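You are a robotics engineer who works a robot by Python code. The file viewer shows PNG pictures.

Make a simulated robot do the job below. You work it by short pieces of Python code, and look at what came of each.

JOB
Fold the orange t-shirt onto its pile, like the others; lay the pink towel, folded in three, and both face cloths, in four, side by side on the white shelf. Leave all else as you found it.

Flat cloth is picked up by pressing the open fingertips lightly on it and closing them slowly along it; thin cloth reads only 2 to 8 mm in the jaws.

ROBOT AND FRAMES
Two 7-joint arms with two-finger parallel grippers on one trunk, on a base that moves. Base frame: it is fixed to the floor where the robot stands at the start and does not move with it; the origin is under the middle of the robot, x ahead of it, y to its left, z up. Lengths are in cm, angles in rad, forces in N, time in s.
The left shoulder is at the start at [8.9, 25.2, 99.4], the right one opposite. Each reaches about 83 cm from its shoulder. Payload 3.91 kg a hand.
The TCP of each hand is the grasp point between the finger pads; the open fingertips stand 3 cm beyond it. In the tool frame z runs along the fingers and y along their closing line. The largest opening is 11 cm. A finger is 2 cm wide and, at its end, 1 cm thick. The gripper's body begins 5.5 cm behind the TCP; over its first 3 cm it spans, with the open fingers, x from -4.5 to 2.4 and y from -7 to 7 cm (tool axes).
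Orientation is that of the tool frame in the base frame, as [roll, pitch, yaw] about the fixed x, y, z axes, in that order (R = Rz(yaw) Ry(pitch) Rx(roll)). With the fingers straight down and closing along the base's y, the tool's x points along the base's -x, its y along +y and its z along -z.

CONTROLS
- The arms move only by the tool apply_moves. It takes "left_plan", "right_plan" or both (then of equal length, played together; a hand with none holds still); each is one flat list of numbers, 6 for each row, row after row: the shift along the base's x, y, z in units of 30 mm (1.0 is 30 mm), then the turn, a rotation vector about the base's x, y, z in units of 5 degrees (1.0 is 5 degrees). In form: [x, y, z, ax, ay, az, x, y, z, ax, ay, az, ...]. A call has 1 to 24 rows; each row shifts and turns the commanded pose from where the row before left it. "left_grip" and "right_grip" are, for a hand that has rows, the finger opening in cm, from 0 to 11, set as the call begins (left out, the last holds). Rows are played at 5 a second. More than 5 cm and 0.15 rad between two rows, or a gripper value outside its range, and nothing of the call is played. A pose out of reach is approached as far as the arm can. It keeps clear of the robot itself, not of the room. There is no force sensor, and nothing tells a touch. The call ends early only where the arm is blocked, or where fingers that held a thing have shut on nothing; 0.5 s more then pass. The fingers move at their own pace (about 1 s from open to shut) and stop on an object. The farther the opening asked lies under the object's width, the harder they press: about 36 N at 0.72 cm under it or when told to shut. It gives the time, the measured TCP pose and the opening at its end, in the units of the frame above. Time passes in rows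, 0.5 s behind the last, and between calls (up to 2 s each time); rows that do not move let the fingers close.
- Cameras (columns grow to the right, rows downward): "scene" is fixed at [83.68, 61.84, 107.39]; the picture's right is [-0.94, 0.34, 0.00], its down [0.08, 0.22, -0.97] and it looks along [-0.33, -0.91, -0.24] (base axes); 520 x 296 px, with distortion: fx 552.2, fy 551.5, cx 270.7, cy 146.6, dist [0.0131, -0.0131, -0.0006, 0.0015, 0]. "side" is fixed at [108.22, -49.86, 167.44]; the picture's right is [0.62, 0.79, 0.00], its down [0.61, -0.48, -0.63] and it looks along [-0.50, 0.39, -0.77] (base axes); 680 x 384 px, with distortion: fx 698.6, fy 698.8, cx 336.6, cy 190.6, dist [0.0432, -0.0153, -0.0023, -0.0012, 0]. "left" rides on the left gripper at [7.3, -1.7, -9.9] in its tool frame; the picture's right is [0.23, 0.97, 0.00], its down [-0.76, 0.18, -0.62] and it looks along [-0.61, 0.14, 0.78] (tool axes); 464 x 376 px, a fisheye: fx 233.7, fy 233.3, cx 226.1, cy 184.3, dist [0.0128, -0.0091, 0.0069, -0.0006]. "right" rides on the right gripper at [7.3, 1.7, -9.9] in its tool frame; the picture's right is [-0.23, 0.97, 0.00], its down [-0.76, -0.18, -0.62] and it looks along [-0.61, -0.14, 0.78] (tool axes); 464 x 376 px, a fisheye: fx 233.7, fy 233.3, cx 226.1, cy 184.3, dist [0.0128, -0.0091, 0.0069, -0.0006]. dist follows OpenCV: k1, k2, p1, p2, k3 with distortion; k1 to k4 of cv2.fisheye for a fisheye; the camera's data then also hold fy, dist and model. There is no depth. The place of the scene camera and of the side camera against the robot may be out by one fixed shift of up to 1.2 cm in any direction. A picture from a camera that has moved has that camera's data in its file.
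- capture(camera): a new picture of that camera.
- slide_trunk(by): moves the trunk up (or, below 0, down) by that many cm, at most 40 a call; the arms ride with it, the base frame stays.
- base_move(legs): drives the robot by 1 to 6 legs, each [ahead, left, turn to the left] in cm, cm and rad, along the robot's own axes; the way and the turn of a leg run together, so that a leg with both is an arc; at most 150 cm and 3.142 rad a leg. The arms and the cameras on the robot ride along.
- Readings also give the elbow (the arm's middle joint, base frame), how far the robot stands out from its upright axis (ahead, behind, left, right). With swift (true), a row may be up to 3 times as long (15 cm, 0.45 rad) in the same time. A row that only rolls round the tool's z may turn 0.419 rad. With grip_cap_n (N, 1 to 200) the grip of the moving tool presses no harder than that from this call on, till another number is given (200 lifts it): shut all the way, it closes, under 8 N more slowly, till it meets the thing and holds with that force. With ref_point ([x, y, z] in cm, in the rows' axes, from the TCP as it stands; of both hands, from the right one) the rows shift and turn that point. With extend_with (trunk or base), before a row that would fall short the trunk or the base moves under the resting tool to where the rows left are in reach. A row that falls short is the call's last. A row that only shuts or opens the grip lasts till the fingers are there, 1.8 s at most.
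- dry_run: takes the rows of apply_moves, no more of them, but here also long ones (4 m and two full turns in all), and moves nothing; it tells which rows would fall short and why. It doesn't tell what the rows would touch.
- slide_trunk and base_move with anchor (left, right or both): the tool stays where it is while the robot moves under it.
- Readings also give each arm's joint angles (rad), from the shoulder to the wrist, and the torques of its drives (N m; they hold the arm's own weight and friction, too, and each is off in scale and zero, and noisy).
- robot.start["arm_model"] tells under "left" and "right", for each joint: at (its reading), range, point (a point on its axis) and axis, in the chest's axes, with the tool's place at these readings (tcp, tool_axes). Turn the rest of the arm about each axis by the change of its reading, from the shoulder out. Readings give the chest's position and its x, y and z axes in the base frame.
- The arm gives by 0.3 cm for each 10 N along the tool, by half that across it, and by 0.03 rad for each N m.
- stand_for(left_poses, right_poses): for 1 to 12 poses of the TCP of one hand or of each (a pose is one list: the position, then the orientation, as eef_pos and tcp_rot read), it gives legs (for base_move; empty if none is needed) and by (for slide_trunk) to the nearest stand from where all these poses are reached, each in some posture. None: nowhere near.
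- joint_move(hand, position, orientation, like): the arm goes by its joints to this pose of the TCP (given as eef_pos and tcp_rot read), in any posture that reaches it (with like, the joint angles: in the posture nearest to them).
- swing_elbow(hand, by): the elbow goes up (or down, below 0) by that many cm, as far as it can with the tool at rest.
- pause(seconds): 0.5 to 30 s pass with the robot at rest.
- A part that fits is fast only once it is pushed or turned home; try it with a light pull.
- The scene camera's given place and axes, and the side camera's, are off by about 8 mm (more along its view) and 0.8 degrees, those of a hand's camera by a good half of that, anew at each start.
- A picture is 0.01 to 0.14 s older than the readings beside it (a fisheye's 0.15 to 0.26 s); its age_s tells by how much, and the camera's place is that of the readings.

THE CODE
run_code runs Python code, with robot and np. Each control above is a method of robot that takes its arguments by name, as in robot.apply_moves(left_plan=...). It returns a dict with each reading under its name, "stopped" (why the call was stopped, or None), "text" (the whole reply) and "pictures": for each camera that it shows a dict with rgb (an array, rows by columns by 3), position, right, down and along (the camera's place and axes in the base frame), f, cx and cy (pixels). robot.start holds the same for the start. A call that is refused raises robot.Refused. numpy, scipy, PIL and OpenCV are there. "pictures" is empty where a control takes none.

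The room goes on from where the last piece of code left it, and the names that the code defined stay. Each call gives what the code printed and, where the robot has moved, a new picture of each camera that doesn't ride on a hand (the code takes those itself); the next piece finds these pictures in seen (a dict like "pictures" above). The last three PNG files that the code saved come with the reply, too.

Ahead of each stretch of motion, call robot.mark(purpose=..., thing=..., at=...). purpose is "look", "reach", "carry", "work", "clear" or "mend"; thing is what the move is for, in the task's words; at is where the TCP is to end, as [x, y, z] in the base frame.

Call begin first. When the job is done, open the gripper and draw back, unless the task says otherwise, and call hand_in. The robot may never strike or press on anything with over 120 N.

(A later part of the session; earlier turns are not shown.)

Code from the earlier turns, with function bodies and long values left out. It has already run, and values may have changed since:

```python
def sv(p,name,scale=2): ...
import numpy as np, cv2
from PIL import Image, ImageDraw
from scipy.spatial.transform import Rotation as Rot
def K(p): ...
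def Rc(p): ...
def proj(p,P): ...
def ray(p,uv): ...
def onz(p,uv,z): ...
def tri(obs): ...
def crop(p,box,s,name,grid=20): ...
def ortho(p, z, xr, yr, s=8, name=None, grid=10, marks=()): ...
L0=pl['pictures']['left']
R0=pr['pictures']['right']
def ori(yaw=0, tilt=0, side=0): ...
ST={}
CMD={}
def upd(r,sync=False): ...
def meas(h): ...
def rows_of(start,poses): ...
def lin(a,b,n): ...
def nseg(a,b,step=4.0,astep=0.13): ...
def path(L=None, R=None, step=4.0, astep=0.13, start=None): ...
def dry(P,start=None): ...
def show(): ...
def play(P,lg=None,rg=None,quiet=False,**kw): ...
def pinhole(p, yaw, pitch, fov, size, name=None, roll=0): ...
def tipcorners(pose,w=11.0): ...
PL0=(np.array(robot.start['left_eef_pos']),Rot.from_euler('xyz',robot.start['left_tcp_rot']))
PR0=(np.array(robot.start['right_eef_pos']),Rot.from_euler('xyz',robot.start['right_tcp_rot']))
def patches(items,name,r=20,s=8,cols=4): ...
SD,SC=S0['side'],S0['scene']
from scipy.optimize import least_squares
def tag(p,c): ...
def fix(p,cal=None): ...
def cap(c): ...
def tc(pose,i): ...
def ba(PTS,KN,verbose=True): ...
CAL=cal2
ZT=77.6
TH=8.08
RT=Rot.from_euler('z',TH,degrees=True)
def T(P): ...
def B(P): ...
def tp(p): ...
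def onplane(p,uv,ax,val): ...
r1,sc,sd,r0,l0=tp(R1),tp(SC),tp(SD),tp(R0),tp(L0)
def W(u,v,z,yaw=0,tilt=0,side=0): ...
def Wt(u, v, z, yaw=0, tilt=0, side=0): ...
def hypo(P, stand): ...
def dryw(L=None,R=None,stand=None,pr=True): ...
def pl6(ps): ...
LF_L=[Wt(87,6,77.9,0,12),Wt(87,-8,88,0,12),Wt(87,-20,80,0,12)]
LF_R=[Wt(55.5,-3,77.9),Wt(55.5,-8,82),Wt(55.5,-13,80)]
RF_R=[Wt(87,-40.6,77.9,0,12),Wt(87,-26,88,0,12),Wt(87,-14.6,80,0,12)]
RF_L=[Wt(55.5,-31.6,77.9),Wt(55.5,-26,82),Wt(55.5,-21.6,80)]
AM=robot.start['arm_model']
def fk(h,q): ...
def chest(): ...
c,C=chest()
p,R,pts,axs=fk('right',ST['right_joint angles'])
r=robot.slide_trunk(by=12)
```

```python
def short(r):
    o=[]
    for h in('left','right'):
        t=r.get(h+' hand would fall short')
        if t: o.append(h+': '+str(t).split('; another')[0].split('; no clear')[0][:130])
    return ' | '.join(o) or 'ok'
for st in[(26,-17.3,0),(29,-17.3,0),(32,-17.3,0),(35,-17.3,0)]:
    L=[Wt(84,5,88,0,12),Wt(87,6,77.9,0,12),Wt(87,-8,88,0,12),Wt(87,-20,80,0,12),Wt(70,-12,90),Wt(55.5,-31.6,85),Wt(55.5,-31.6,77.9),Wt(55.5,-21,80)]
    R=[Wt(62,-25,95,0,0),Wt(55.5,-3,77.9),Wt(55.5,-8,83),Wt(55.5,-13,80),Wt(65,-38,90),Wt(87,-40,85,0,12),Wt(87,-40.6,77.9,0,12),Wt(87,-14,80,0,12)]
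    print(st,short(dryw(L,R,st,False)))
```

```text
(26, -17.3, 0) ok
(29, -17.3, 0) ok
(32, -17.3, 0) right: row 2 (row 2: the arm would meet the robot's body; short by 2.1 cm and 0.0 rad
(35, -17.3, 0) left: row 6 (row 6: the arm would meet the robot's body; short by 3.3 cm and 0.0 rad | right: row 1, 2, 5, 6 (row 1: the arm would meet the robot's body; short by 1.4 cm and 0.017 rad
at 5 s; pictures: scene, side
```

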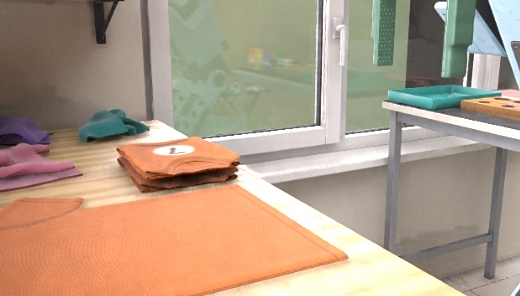

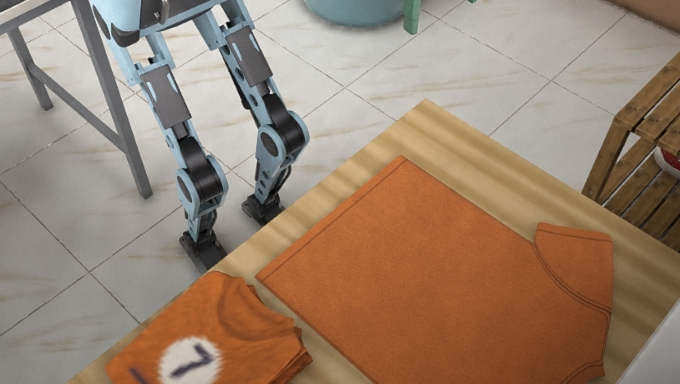

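```python
def leg_to(u,v,yaw=0):
    x,y,hd=ST['robot x, y, heading']; g=B([u,v,0]); dth=np.radians(TH+yaw)-hd
    d=Rot.from_euler('z',-(hd+dth/2)).apply([g[0]-x,g[1]-y,0])/np.sinc(dth/2/np.pi)
    return [float(d[0]),float(d[1]),float(dth)]
def base_to(u,v,yaw=0,**kw):
    lg=leg_to(u,v,yaw); r=robot.base_move(legs=[lg],**kw); upd(r,True); print(lg,r['stopped']); show()
    x,y,hd=ST['robot x, y, heading']; print('stand',T([x,y,0]).round(2),np.degrees(hd)-TH); return r
r=base_to(28,-17.3)
```

```text
[29.24959825036596, -15.397662992114999, 0.14002260356114182] None
left [ 78.57   8.38 105.31] err [0. 0. 0.] aerr 0.000 w 11.01 q [2.046, 0.525, -1.114, 1.698, 1.595, -2.007, 1.169] elb [61.8, 30.7, 111.12]
right [ 93.93 -35.06 141.99] err [0. 0. 0.] aerr 0.000 w 11.01 q [2.88, 0.271, -1.421, 0.454, -1.738, 1.873, -2.861] elb [63.89, -40.4, 134.7]
t 7.3 base [30.52, -13.54, 0.138] chest [35.52, -12.79, 111.83] out [63.0, 30.0, 47.0, 37.0] trunk [-37.3, 14.2]
stand [ 28.31 -17.7    0.  ] -0.1731824271946385
at 7 s; pictures: scene, side
```

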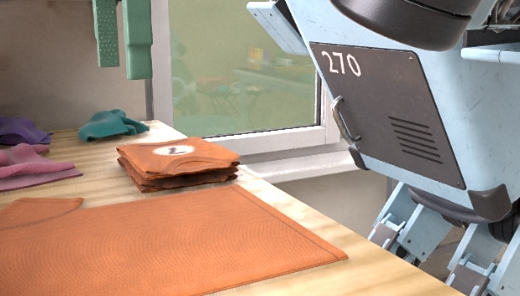

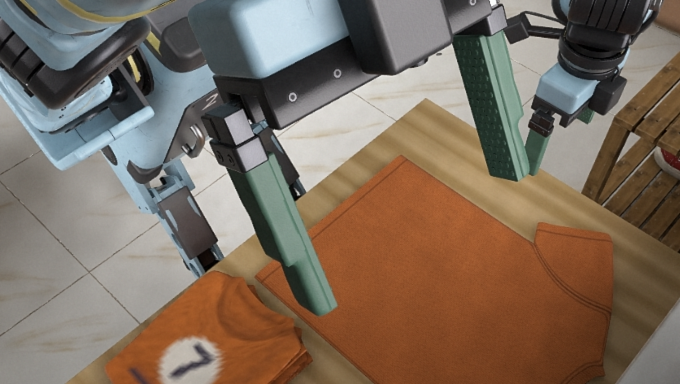

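```python
L2,R2=cap('left'),cap('right'); SD2=tag(seen['side'],'side'); SC2=tag(seen['scene'],'scene'); PL2,PR2=meas('left'),meas('right')
it=[]
for p,ps in((SD2,PR2),(SD2,PL2),(SC2,PL2)):
    uv=proj(fix(p),tipcorners(ps))
    for k in(0,1): it.append((p,uv[4*k:4*k+4].mean(0),uv[4*k:4*k+4]))
patches(it,'a.png',r=28,s=7,cols=3)
crop(R2,(0,0,464,376),2,'b.png')
ortho(tp(L2),ZT+.45,(45,112),(-45,25),14,'c.png',grid=5)
```

```text
at 7 s; pictures: a.png, b.png, c.png
```

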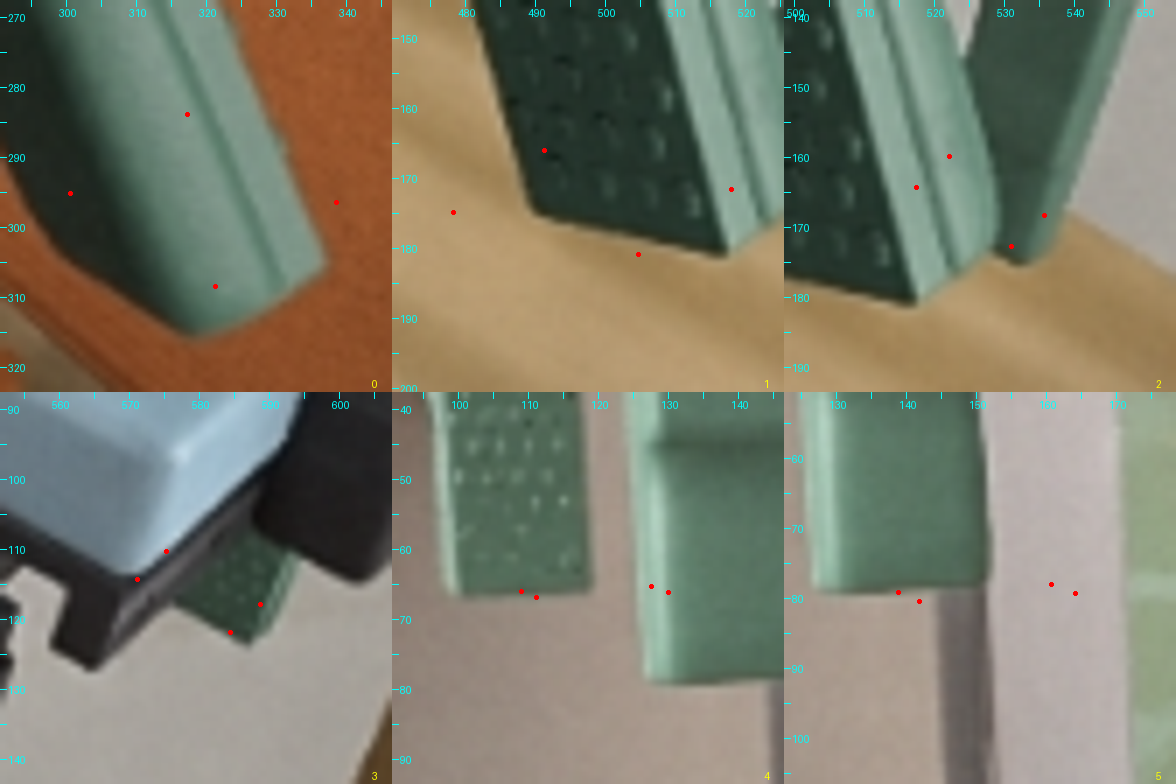

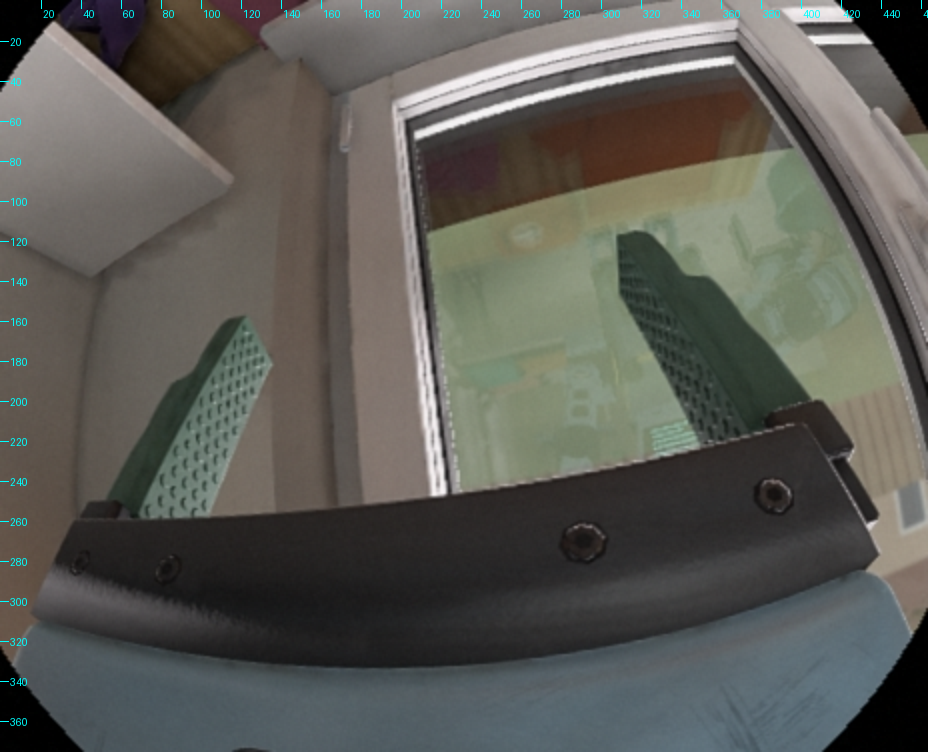

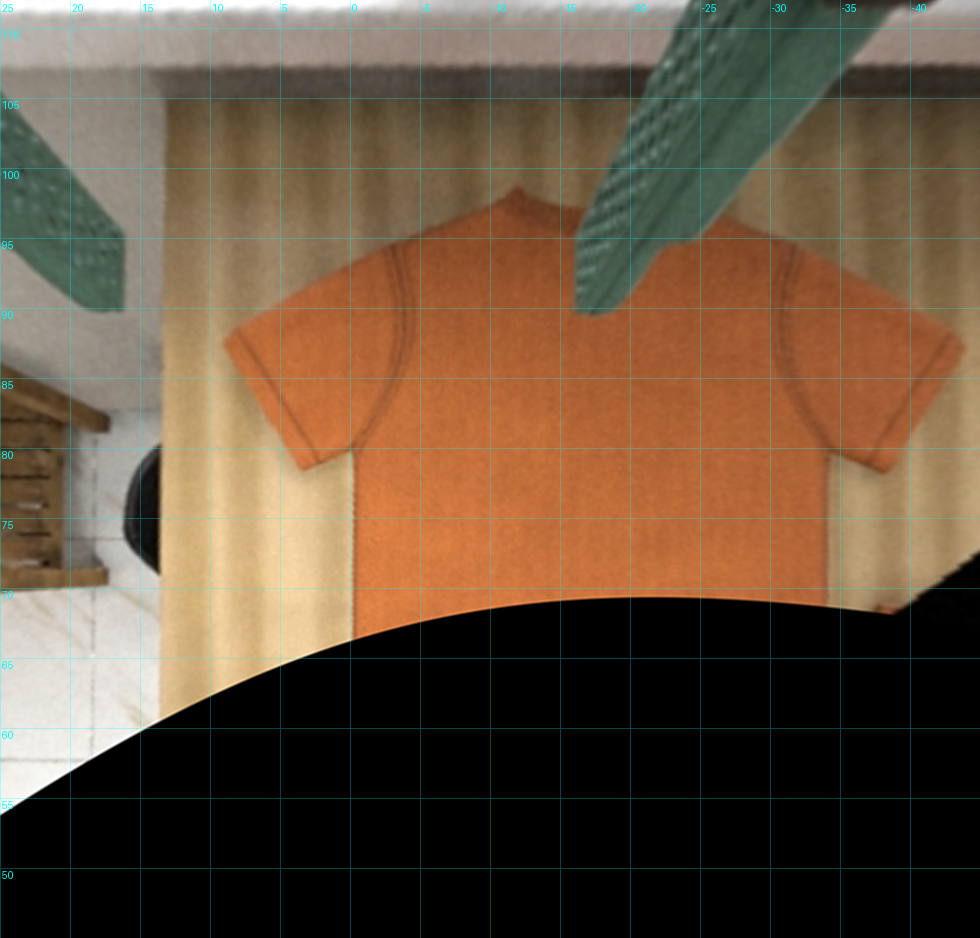

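```python
def tipT(h):
    p,R=meas(h); return T(p+R.apply([0,0,3.]))
def smooth(P,k=2):
    # round the corners of a row list (end point kept)
    out={}
    for h,ps in P.items():
        A=np.array([CMD[h][0]]+[p for p,R in ps])
        for _ in range(k): A[1:-1]=0.25*A[:-2]+0.5*A[1:-1]+0.25*A[2:]
        out[h]=[(A[i+1],ps[i][1]) for i in range(len(ps))]
    return out
P=smooth(path(L=[Wt(84,2,93),Wt(86.8,5.6,83)],R=[Wt(66,-26,103,0,8),Wt(55.6,-3.0,83)],step=4.3))
print(len(P['left'])); r=dry(P)
if short(r)=='ok':
    robot.mark(purpose='reach',thing='orange t-shirt, left sleeve and hem',at=[float(a) for a in B([86.8,5.6,80.9])])
    play(P,lg=3.5,rg=3.5)
    L3,R3=cap('left'),cap('right'); PL3,PR3=meas('left'),meas('right')
    def two(a,b,name,s=2):
        im=Image.fromarray(np.hstack([a['rgb'],b['rgb']])); im.resize((int(im.width*s*.8),int(im.height*s*.8)),Image.BICUBIC).save(name)
    two(L3,R3,'a.png')
    a=ortho(tp(L3),ZT+.45,(72,102),(-12,18),22,grid=5,marks=[(86.8,7.35),(86.8,3.85)]); b=ortho(tp(R3),ZT+.45,(42,72),(-18,12),22,grid=5,marks=[(55.6,-1.25),(55.6,-4.75)])
    Image.fromarray(np.hstack([np.array(a),np.array(b)])).save('b.png')
```

```text
20
every row is in reach
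left [85.16 17.68 85.91] err [ 0.01 -0.06 -0.09] aerr 0.006 w 3.52 q [1.876, 0.656, -1.431, 1.454, 1.407, -1.562, 0.794] elb [58.81, 33.89, 105.49]
right [55.53  4.73 85.97] err [ 0.06 -0.11 -0.03] aerr 0.001 w 3.49 q [2.059, -0.26, -1.733, 1.772, -1.621, 1.421, -1.11] elb [70.3, -22.0, 109.71]
t 12.1 base [30.53, -13.55, 0.138] chest [35.57, -12.84, 111.8] out [64.0, 30.0, 50.0, 32.0] trunk [-37.3, 14.2]
at 12 s; pictures: scene, side, a.png, b.png
```

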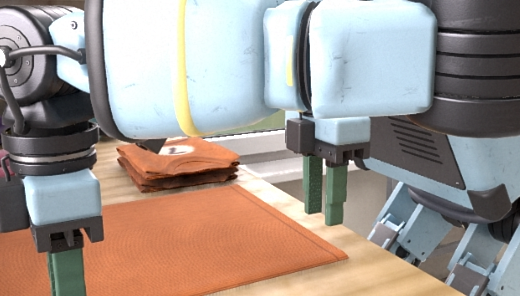

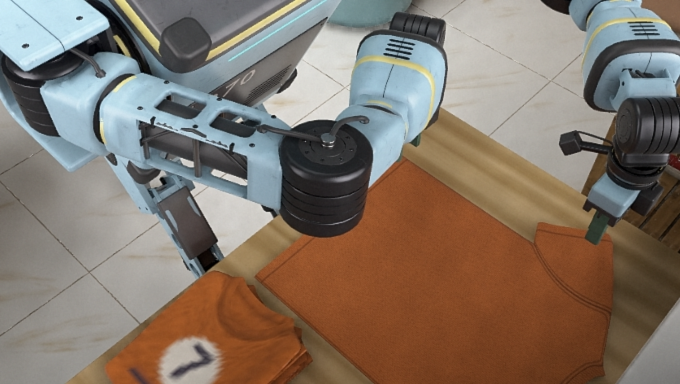

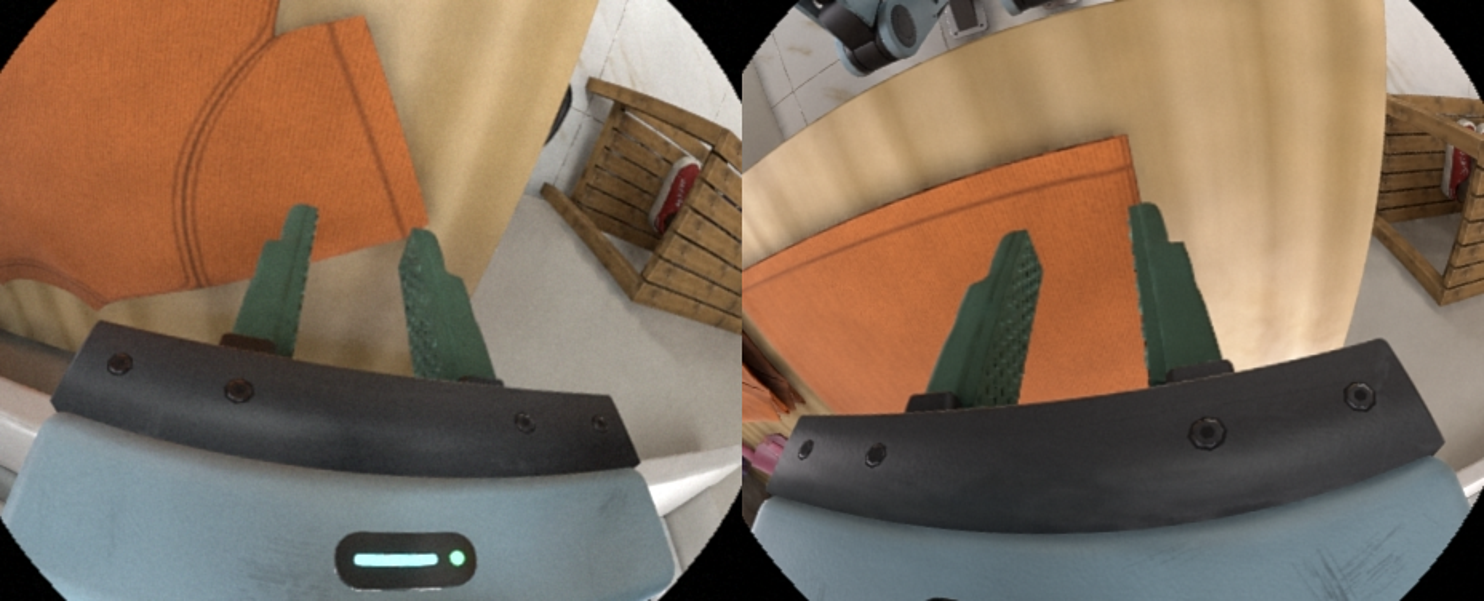

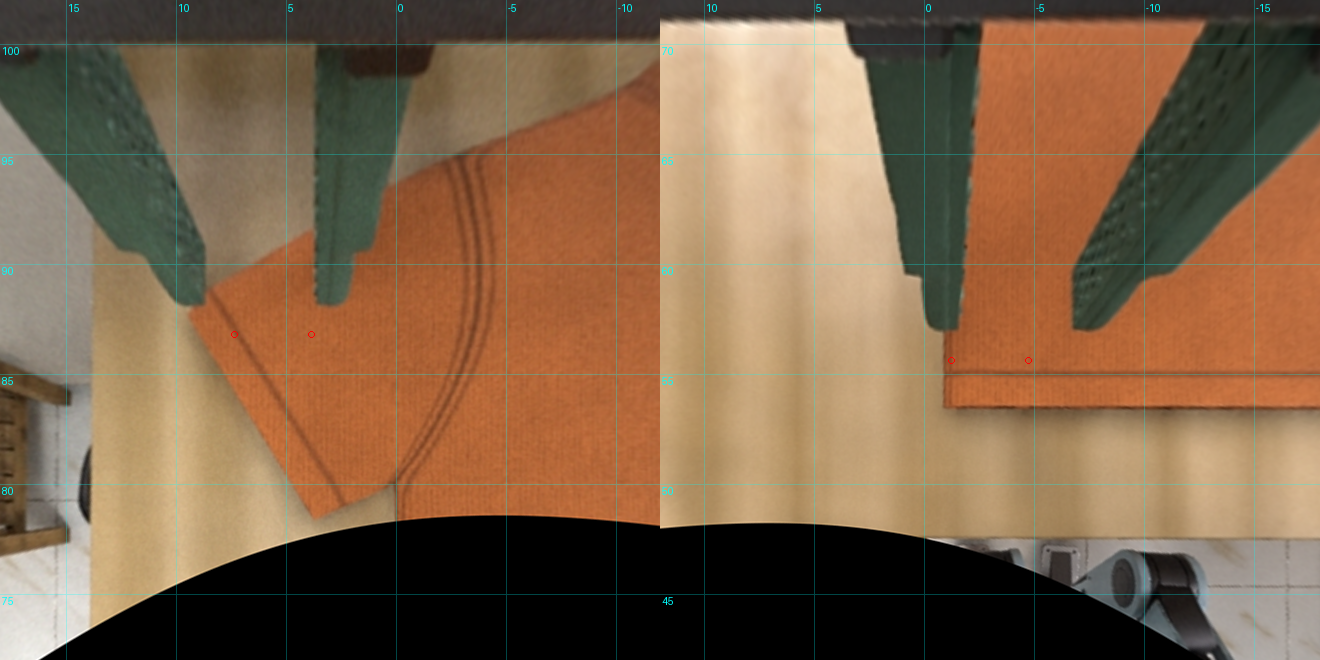

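```python
it=[]
for p,ps,w in((L3,PL3,3.52),(R3,PR3,3.49)):
    uv=proj(fix(p),tipcorners(ps,w))
    for k in(0,1): it.append((p,uv[4*k:4*k+4].mean(0),uv[4*k:4*k+4])); print(uv[4*k:4*k+2].round(1).tolist())
patches(it,'a.png',r=22,s=8)
it=[]
for p,pts in((l0,[]),(tp(L3),[(88,9.3),(78.5,3.8),(80,0.1),(95,-2.3)]),(tp(L2),[(87.4,9),(78.5,3.4),(80,-.1),(94.4,-2.6)]),(sd,[(87.9,9.1),(78.8,3.7),(80.6,-.3),(95.1,-2.3)]),(tp(R3),[(53.5,-0.85)])):
    for a in pts:
        uv=proj(p,[a[0],a[1],ZT+.45])[0]; it.append((p,uv)); print(len(it)-1,uv.round(1))
patches(it,'b.png',r=10,s=14,cols=4)
```

```text
[[193.9, 157.4], [199.1, 129.7]]
[[246.9, 167.6], [255.8, 141.5]]
[[190.1, 168.7], [179.4, 140.3]]
[[247.0, 157.5], [240.4, 126.9]]
0 [264.5 141.8]
1 [227.5  10.8]
2 [170.9  21.7]
3 [130.  180.6]
4 [279.8 134.9]
5 [264.4  79.2]
6 [240.6  82.7]
7 [208.  154.8]
8 [607.7 234.2]
9 [538.4 221.9]
10 [533.7 243.5]
11 [611.2 309.5]
12 [240.5  83.7]
at 12 s; pictures: a.png, b.png
```

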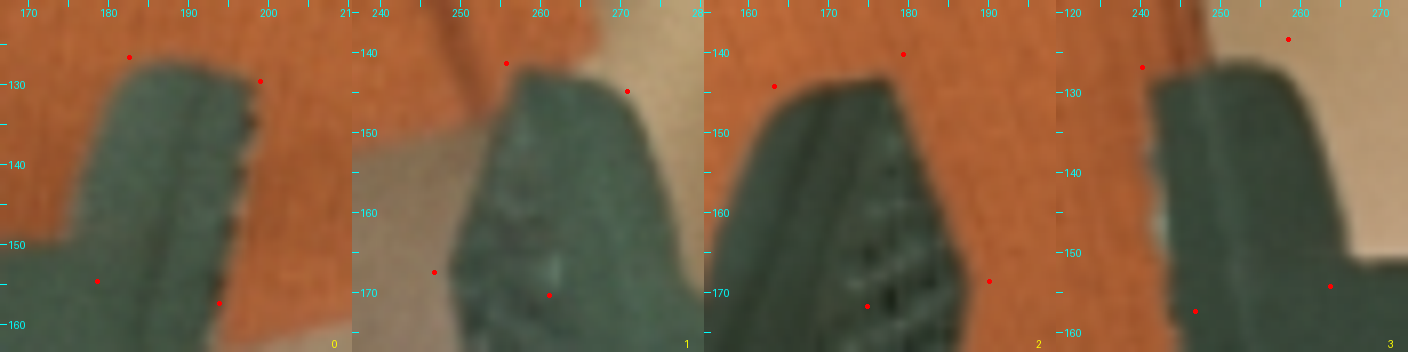

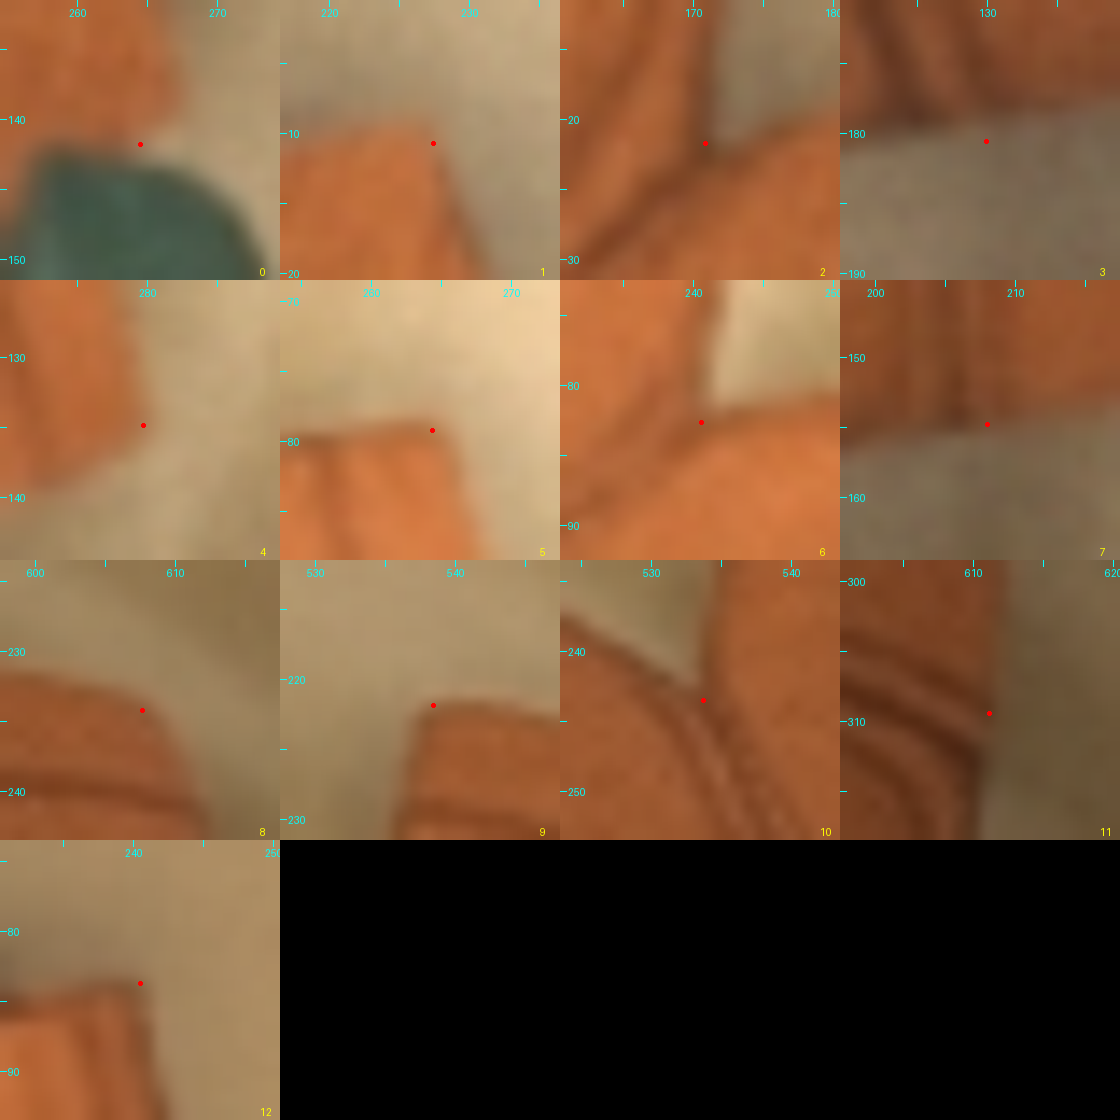

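```python
FO={'left':[(L0,PL0,11.01,(1,-1),(138.3,119.5)),(L0,PL0,11.01,(-1,-1),(137.5,146.5)),(L0,PL0,11.01,(1,1),(309.5,154.5)),(L0,PL0,11.01,(-1,1),(299,177.5)),
(L3,PL3,3.52,(1,-1),(199,129.7)),(L3,PL3,3.52,(1,1),(257,141.7)),(L3,PL3,3.52,(-1,1),(248.5,167))],
'right':[(R0,PR0,11.01,(1,-1),(123,157)),(R0,PR0,11.01,(-1,-1),(135.3,180.5)),(R0,PR0,11.01,(1,1),(308.3,116.7)),(R0,PR0,11.01,(-1,1),(309.5,145.5)),
(R3,PR3,3.49,(1,-1),(177.7,142.8)),(R3,PR3,3.49,(1,1),(240.7,128.7)),(R3,PR3,3.49,(-1,-1),(187.7,168.5))]}
def f(x,pr=False):
    cal=dict(CAL); cal['left']=x[:6]; cal['right']=x[6:12]; r=[]
    for c in('left','right'):
        r+=list(cal[c][:3]/np.array([.45,.45,.9]))+list(cal[c][3:]/0.007)
        for p,ps,w,(sx,sy),uv in FO[c]:
            X=ps[0]+ps[1].apply([sx*x[12],sy*(w/2+x[13]),3]); e=proj(fix(p,cal),X)[0]-uv; r+=list(e/0.6)
            if pr: print(e.round(1),end='')
    r+=[(x[12]-1)/.1,x[13]/.05]
    return np.array(r)
s=least_squares(f,np.r_[CAL['left'],CAL['right'],1,0]); f(s.x,True); print('\n',s.x[:3].round(2),np.degrees(s.x[3:6]).round(2),s.x[6:9].round(2),np.degrees(s.x[9:12]).round(2),s.x[12:])
CAL['left']=s.x[:6].copy(); CAL['right']=s.x[6:12].copy()
a=[(267.8,140),(227.3,8.8),(171.7,22.3),(130.5,178.3)]; b=[(280.3,135.2),(265,78.5),(241.2,82),(208.3,154.6)]; c=[(608.5,234),(537.7,221.3),(533.7,243.3),(611.5,309.7)]
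for i in range(4): print(tri([(tp(L3),a[i]),(tp(L2),b[i])]), onz(tp(SD),c[i],78).round(1))
def dists(P): return np.array([np.linalg.norm(P[i]-P[j]) for i in range(4) for j in range(i)])
ds=dists(onz(tp(SD),c,78.0))
for nm,p,uv in(('L3',L3,a),('L2',L2,b)):
    q=tp(p); k=dists(onz(q,uv,78.0)).sum()/ds.sum(); print(nm,'scale',k,'cloth z',q['position'][2]-(q['position'][2]-78)/k)
print(tri([(tp(R3),(241,83.5)),(tp(R0),(390,141.8))]),onz(tp(R3),(241,83.5),78))
print(ST['left_joint torques'],ST['right_joint torques'])
```

```text
[0.2 0.3][ 0.  -0.3][0.5 0.5][ 0.  -0.3][-0.4  0.1][-0.1  0.2][-0.1 -0.5][-0.5 -0.1][-0.  -0.1][-0.4 -0.1][-0.1  0.4][ 0.2 -0.4][ 0.1 -0.2][0.7 0.5]
 [-0.03  0.08  0.29] [-0.08 -0.16 -0.1 ] [ 0.69 -0.2   1.53] [ 0.08  0.04 -0.16] [0.94455514 0.05795755]
(array([88.52,  9.98, 76.22]), array([0.18, 0.18])) [[88.   9.3 78. ]]
(array([78.46,  3.64, 77.75]), array([0.12, 0.12])) [[78.6  3.8 78. ]]
(array([80.1 ,  0.04, 77.62]), array([0., 0.])) [[80.6 -0.2 78. ]]
(array([94.9 , -2.43, 77.72]), array([0.15, 0.15])) [[95.2 -2.3 78. ]]
L3 scale 1.0034098608500248 cloth z 78.05979081338721
L2 scale 0.9844942613402712 cloth z 77.41749760032859
(array([53.53, -0.71, 77.6 ]), array([0.11, 0.11])) [[53.52083723 -0.77907497 78.        ]]
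[20.1, 1.33, 8.93, 1.18, -0.02, 0.01, -0.05] [15.38, 0.21, 7.53, 0.71, -0.07, -0.19, 0.06]
at 12 s; pictures: none, as the robot has not moved
```

```python
def force(h,t0):
    # push of the surroundings on the TCP from the change in drive torques
    c,C=chest(); p,R,pts,axs=fk(h,ST[h+'_joint angles'])
    J=np.array([C@np.cross(axs[i],(p-pts[i])/100) for i in range(7)])
    d=np.array(ST[h+'_joint torques'])-np.array(t0)
    return T(-np.linalg.lstsq(J,d,rcond=None)[0])
def shift(h,d): return (CMD[h][0]+B(d),CMD[h][1])
def tq(): return {h:list(ST[h+'_joint torques']) for h in('left','right')}
def rep(t0,hs=('left','right')):
    for h in hs: print(' ',h,'tip',tipT(h).round(2),'dz %.2f'%(meas(h)[0][2]-CMD[h][0][2]),'F',force(h,t0[h]).round(1),'w',ST[h+'_gripper_width'],end=';')
    print()
play(path(L=[Wt(86.8,5.8,78.7)],R=[Wt(55.6,-3.45,78.7)],step=1.5),quiet=True); t0=tq(); rep(t0); print(t0)
done={'left':False,'right':False}
for i in range(6):
    P={h:[shift(h,[0,0,-0.25])] for h in done if not done[h]}
    if not P: break
    play(P,quiet=True); rep(t0)
    for h in P:
        if force(h,t0[h])[2]>4: done[h]=True
print(done,tq())
L4,R4=cap('left'),cap('right'); two(L4,R4,'a.png')
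```

```text
left tip [86.83  5.71 78.75] dz 0.05 F [0. 0. 0.] w 3.52;  right tip [55.69 -3.55 78.71] dz 0.01 F [0. 0. 0.] w 3.49;
{'left': [19.17, 0.91, 8.26, 0.74, 0.02, 0.06, -0.05], 'right': [14.8, -0.94, 7.29, 0.72, -0.07, -0.16, 0.02]}
  left tip [86.83  5.71 78.7 ] dz 0.25 F [-0.2  0.6  4. ] w 3.52;  right tip [55.63 -3.56 78.45] dz 0.00 F [ 1.  -1.9  1.4] w 3.49;
  left tip [86.83  5.71 78.7 ] dz 0.25 F [0.3 0.3 3.3] w 3.52;  right tip [55.63 -3.5  78.27] dz 0.07 F [ 0.9 -3.2  2.6] w 3.49;
  left tip [86.83  5.71 78.7 ] dz 0.25 F [-0.4  0.5  4.1] w 3.52;  right tip [55.63 -3.52 78.23] dz 0.28 F [ 2.  -4.3  8.8] w 3.49;
{'left': True, 'right': True} {'left': [17.11, 0.71, 7.17, 0.66, 0.02, 0.27, -0.04], 'right': [12.52, -2.85, 5.57, 0.33, 0.06, -0.42, -0.02]}
at 15 s; pictures: scene, side, a.png
```

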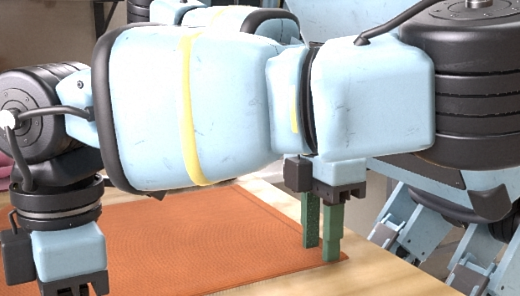

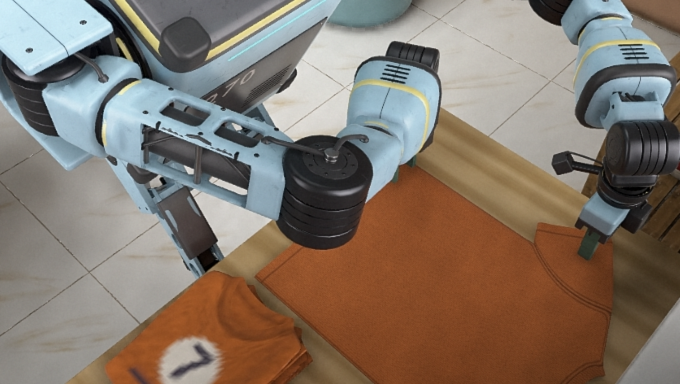

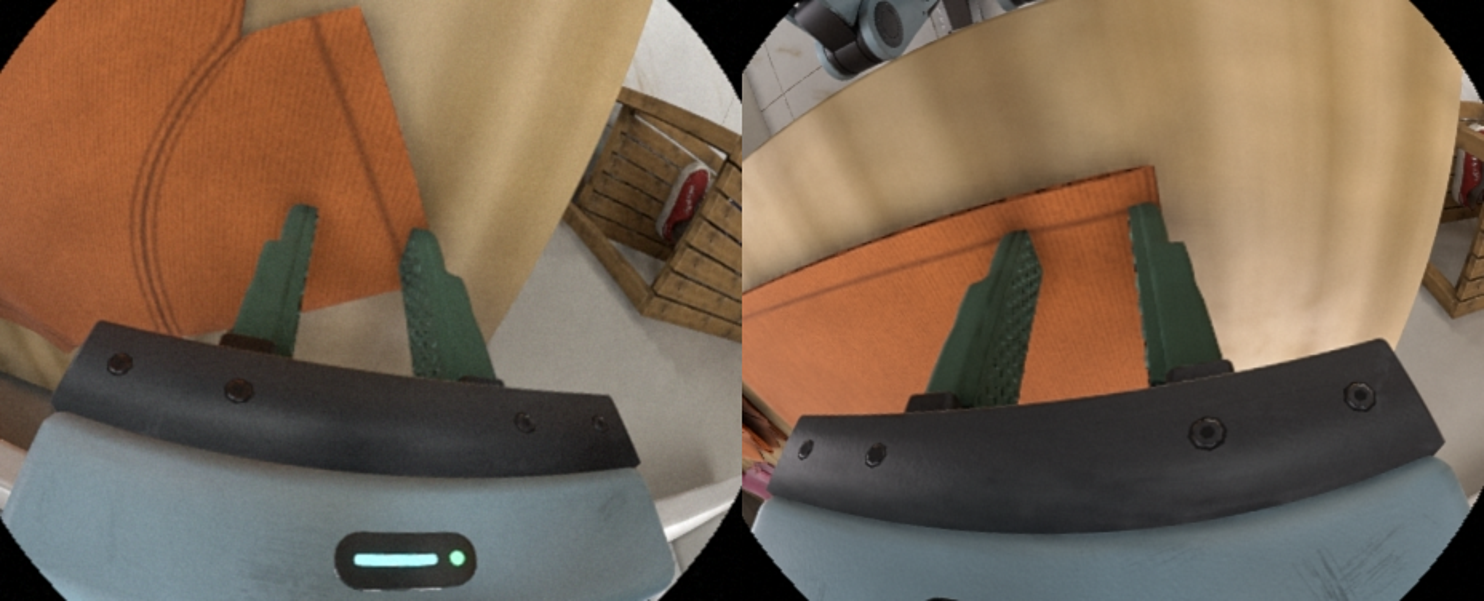

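```python
def toolY(h): return CMD[h][1].apply([0,1,0])
def pinch(sides,w0,ws=None,pics=True,rise=0):
    # sides: hand -> +1/-1/0: direction along tool y in which the hand moves while closing (toward the finger that stays put)
    ws=ws or [w for w in np.arange(w0-0.9,1.15,-0.9)]+[0]; w=w0; ims=[]
    for wn in ws:
        d=(w-max(wn,0.5))/2
        P={h:lin(CMD[h],(CMD[h][0]+toolY(h)*s*d+np.array([0,0,rise/len(ws)]),CMD[h][1]),1) for h,s in sides.items()}
        play(P,lg=float(wn) if 'left' in sides else None,rg=float(wn) if 'right' in sides else None,quiet=True); w=wn
        rep(t0,list(sides))
        if pics: ims.append(np.vstack([cap(h)['rgb'][40:260,90:360] for h in sides]))
    if pics:
        im=Image.fromarray(np.hstack(ims)); k=min(2,1500/im.width); im.resize((int(im.width*k),int(im.height*k)),Image.BICUBIC).save('p.png')
pinch({'left':-1,'right':-1},3.5,[2.7,1.9,1.2,0])
L5,R5=cap('left'),cap('right'); two(L5,R5,'a.png')
```

```text
left tip [86.8   5.42 78.69] dz 0.24 F [1.5 1.3 3.1] w 2.53;  right tip [55.56 -3.85 78.22] dz 0.27 F [0.3 1.2 5.7] w 2.75;
  left tip [86.82  4.9  78.69] dz 0.24 F [1.1 0.3 2.2] w 1.63;  right tip [55.55 -4.31 78.22] dz 0.27 F [-0.8 -0.3  6.8] w 1.7;
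  left tip [86.85  4.64 78.7 ] dz 0.25 F [0.6 1.5 2.9] w 1.22;  right tip [55.59 -4.53 78.24] dz 0.29 F [0.4 2.7 5.4] w 1.02;
  left tip [86.83  4.27 78.68] dz 0.23 F [1.3 1.1 3.1] w 0.35;  right tip [55.61 -4.96 78.26] dz 0.31 F [0.6 1.7 6.1] w 0.35;
at 19 s; pictures: scene, side, p.png, a.png
```

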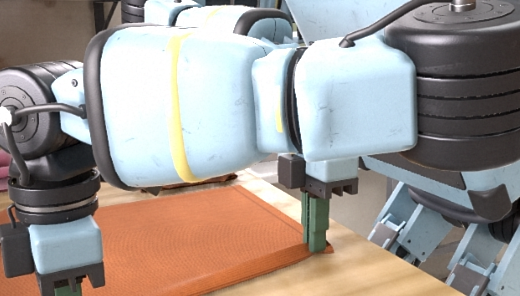

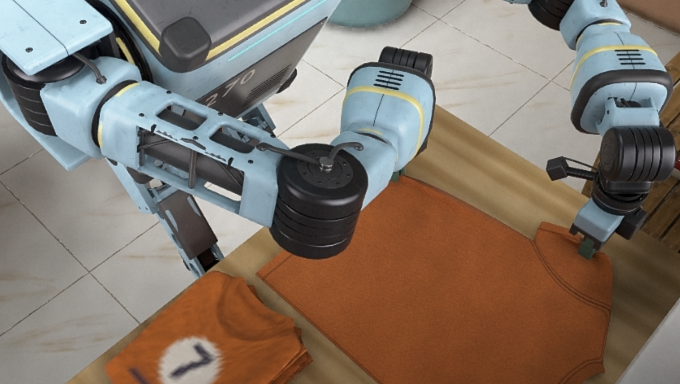

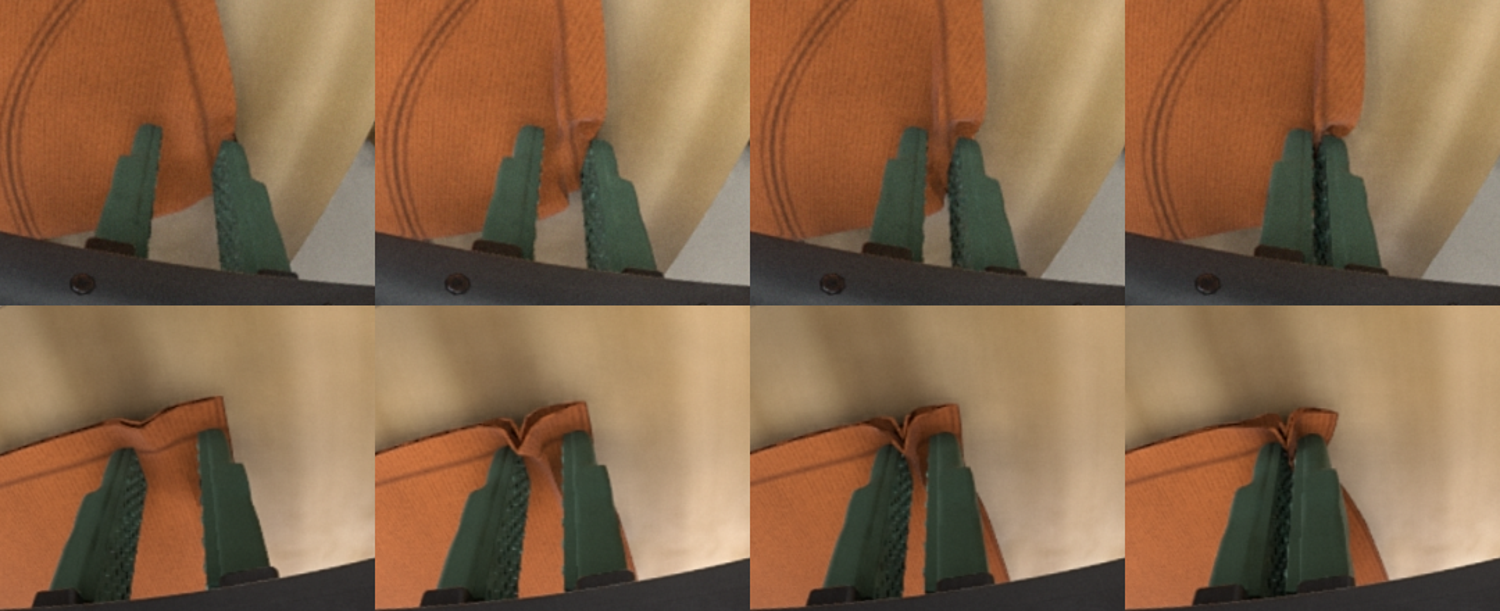

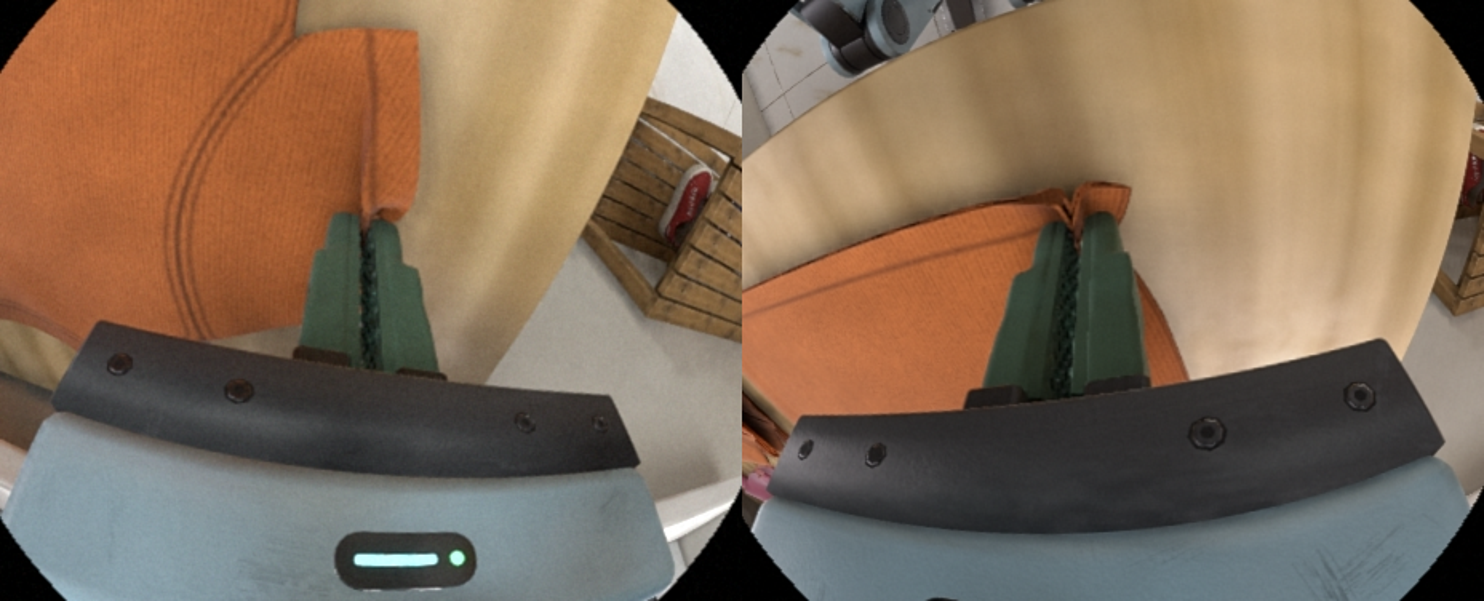

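```python
def arc(h,end,height,n,R1=None):
    # end: fingertip point in table axes
    p0,R0_=CMD[h]; a=T(p0+R0_.apply([0,0,3.])); b=np.array(end,float); out=[]
    R1=R1 or R0_; rv=(R1*R0_.inv()).as_rotvec()
    for k in range(1,n+1):
        t=k/n; s=(1-np.cos(np.pi*t))/2; q=a+(b-a)*s; q[2]+=height*np.sin(np.pi*t)
        R=Rot.from_rotvec(rv*s)*R0_; out.append((B(q)-R.apply([0,0,3.]),R))
    return out
def look(hs=('left','right'),name='a.png'):
    ps=[cap(h) for h in hs]
    im=Image.fromarray(np.hstack([p['rgb'] for p in ps])); k=1.6 if len(ps)>1 else 2.5
    im.resize((int(im.width*k),int(im.height*k)),Image.BICUBIC).save(name); return ps
P={'left':arc('left',[86.8,-19.0,80.4],7.5,14),'right':arc('right',[55.6,-11.6,79.8],2.4,14)}
r=dry(P)
if short(r)=='ok':
    robot.mark(purpose='work',thing='orange t-shirt, fold left side in',at=[float(a) for a in P['left'][-1][0]])
    play(P); L6,R6=look()
    ortho(tp(cap('side')),ZT+.8,(45,105),(-50,15),14,'b.png',grid=5)
```

```text
every row is in reach
left [88.61 -6.72 83.41] err [ 0.   -0.11  0.01] aerr 0.002 w 0.35 q [1.869, 0.026, -1.48, 1.037, 1.346, -1.536, 1.009] elb [66.5, 14.79, 104.2]
right [56.73 -3.71 82.85] err [ 0.05 -0.04  0.05] aerr 0.006 w 0.38 q [2.039, -0.037, -1.831, 2.046, -1.726, 1.367, -1.042] elb [73.01, -28.99, 108.7]
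t 22.5 base [30.53, -13.54, 0.138] chest [35.56, -12.81, 111.82] out [63.0, 30.0, 31.0, 31.0] trunk [-37.3, 14.2]
at 22 s; pictures: scene, side, a.png, b.png
```

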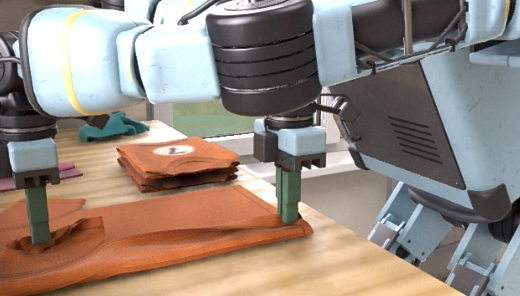

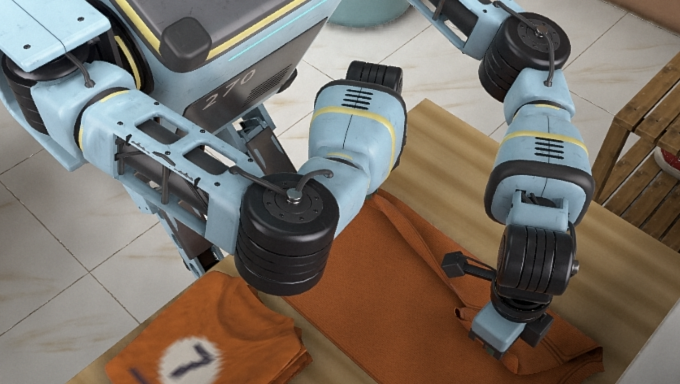

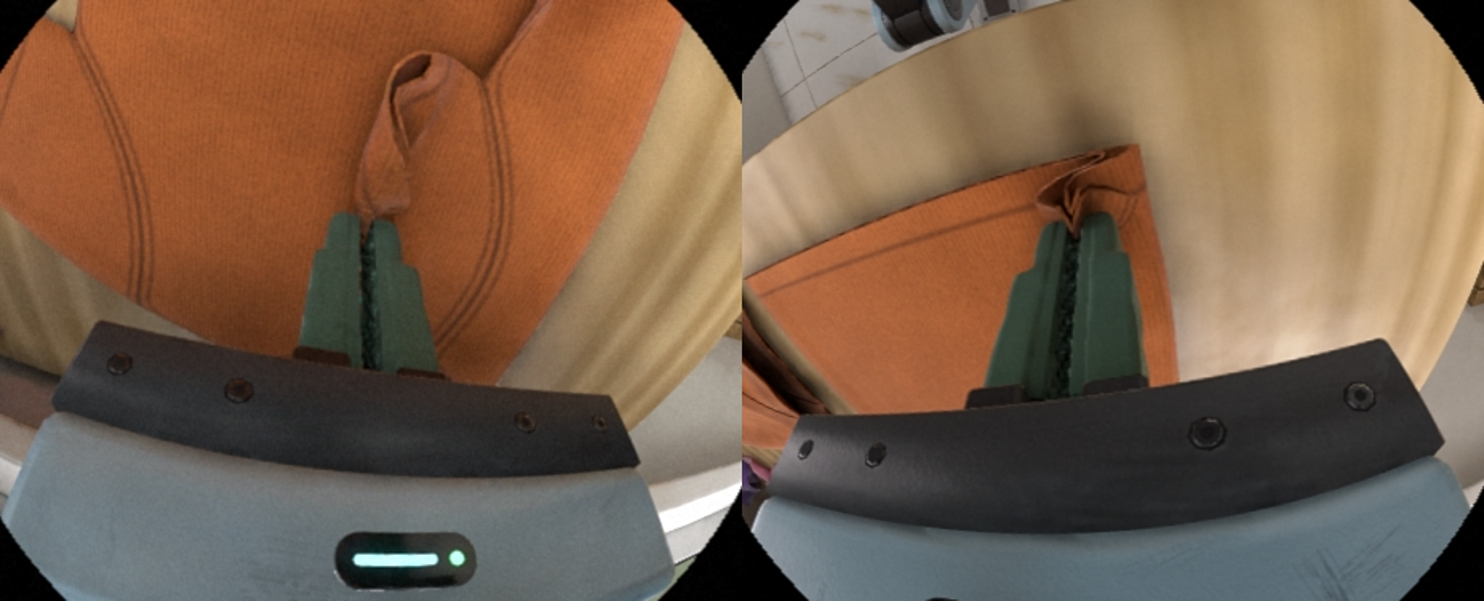

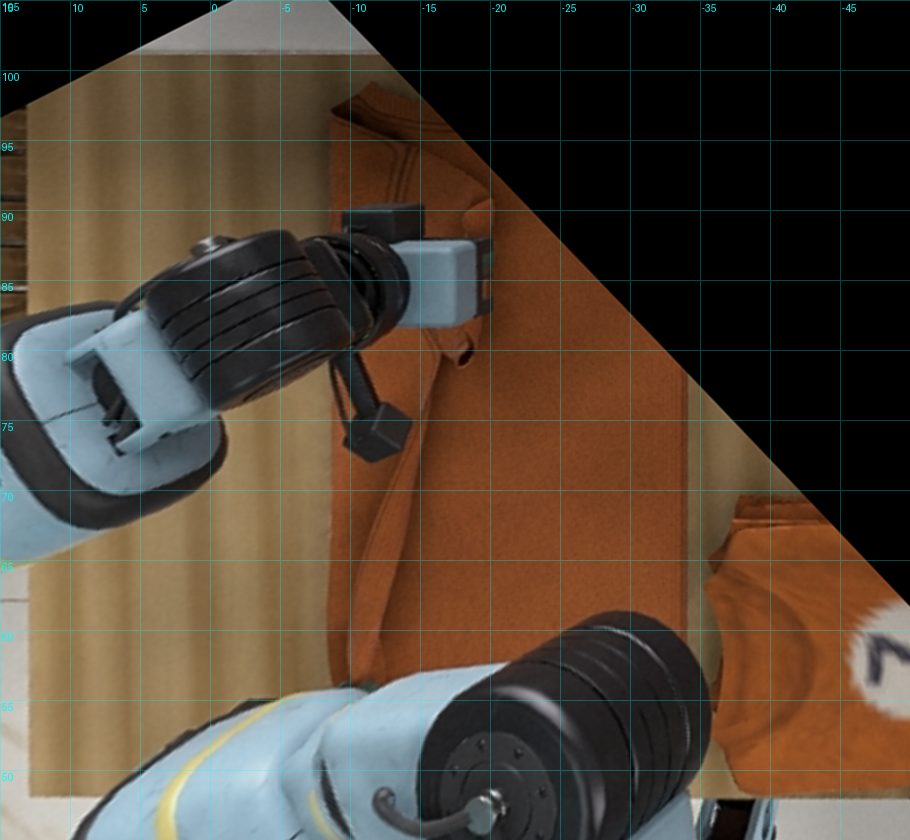

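```python
robot.mark(purpose='clear',thing='orange t-shirt, let go of the left side',at=[float(a) for a in B([86.8,-20.4,83.4])])
play(path(L=[shift('left',[0,-1.4,0])],R=[shift('right',[0,-1.4,0])],step=0.7),lg=3.5,rg=3.5,quiet=True)
L7,R7=look()
crop(cap('scene'),(0,170,340,296),4,'b.png')
```

```text
at 24 s; pictures: scene, side, a.png, b.png
```

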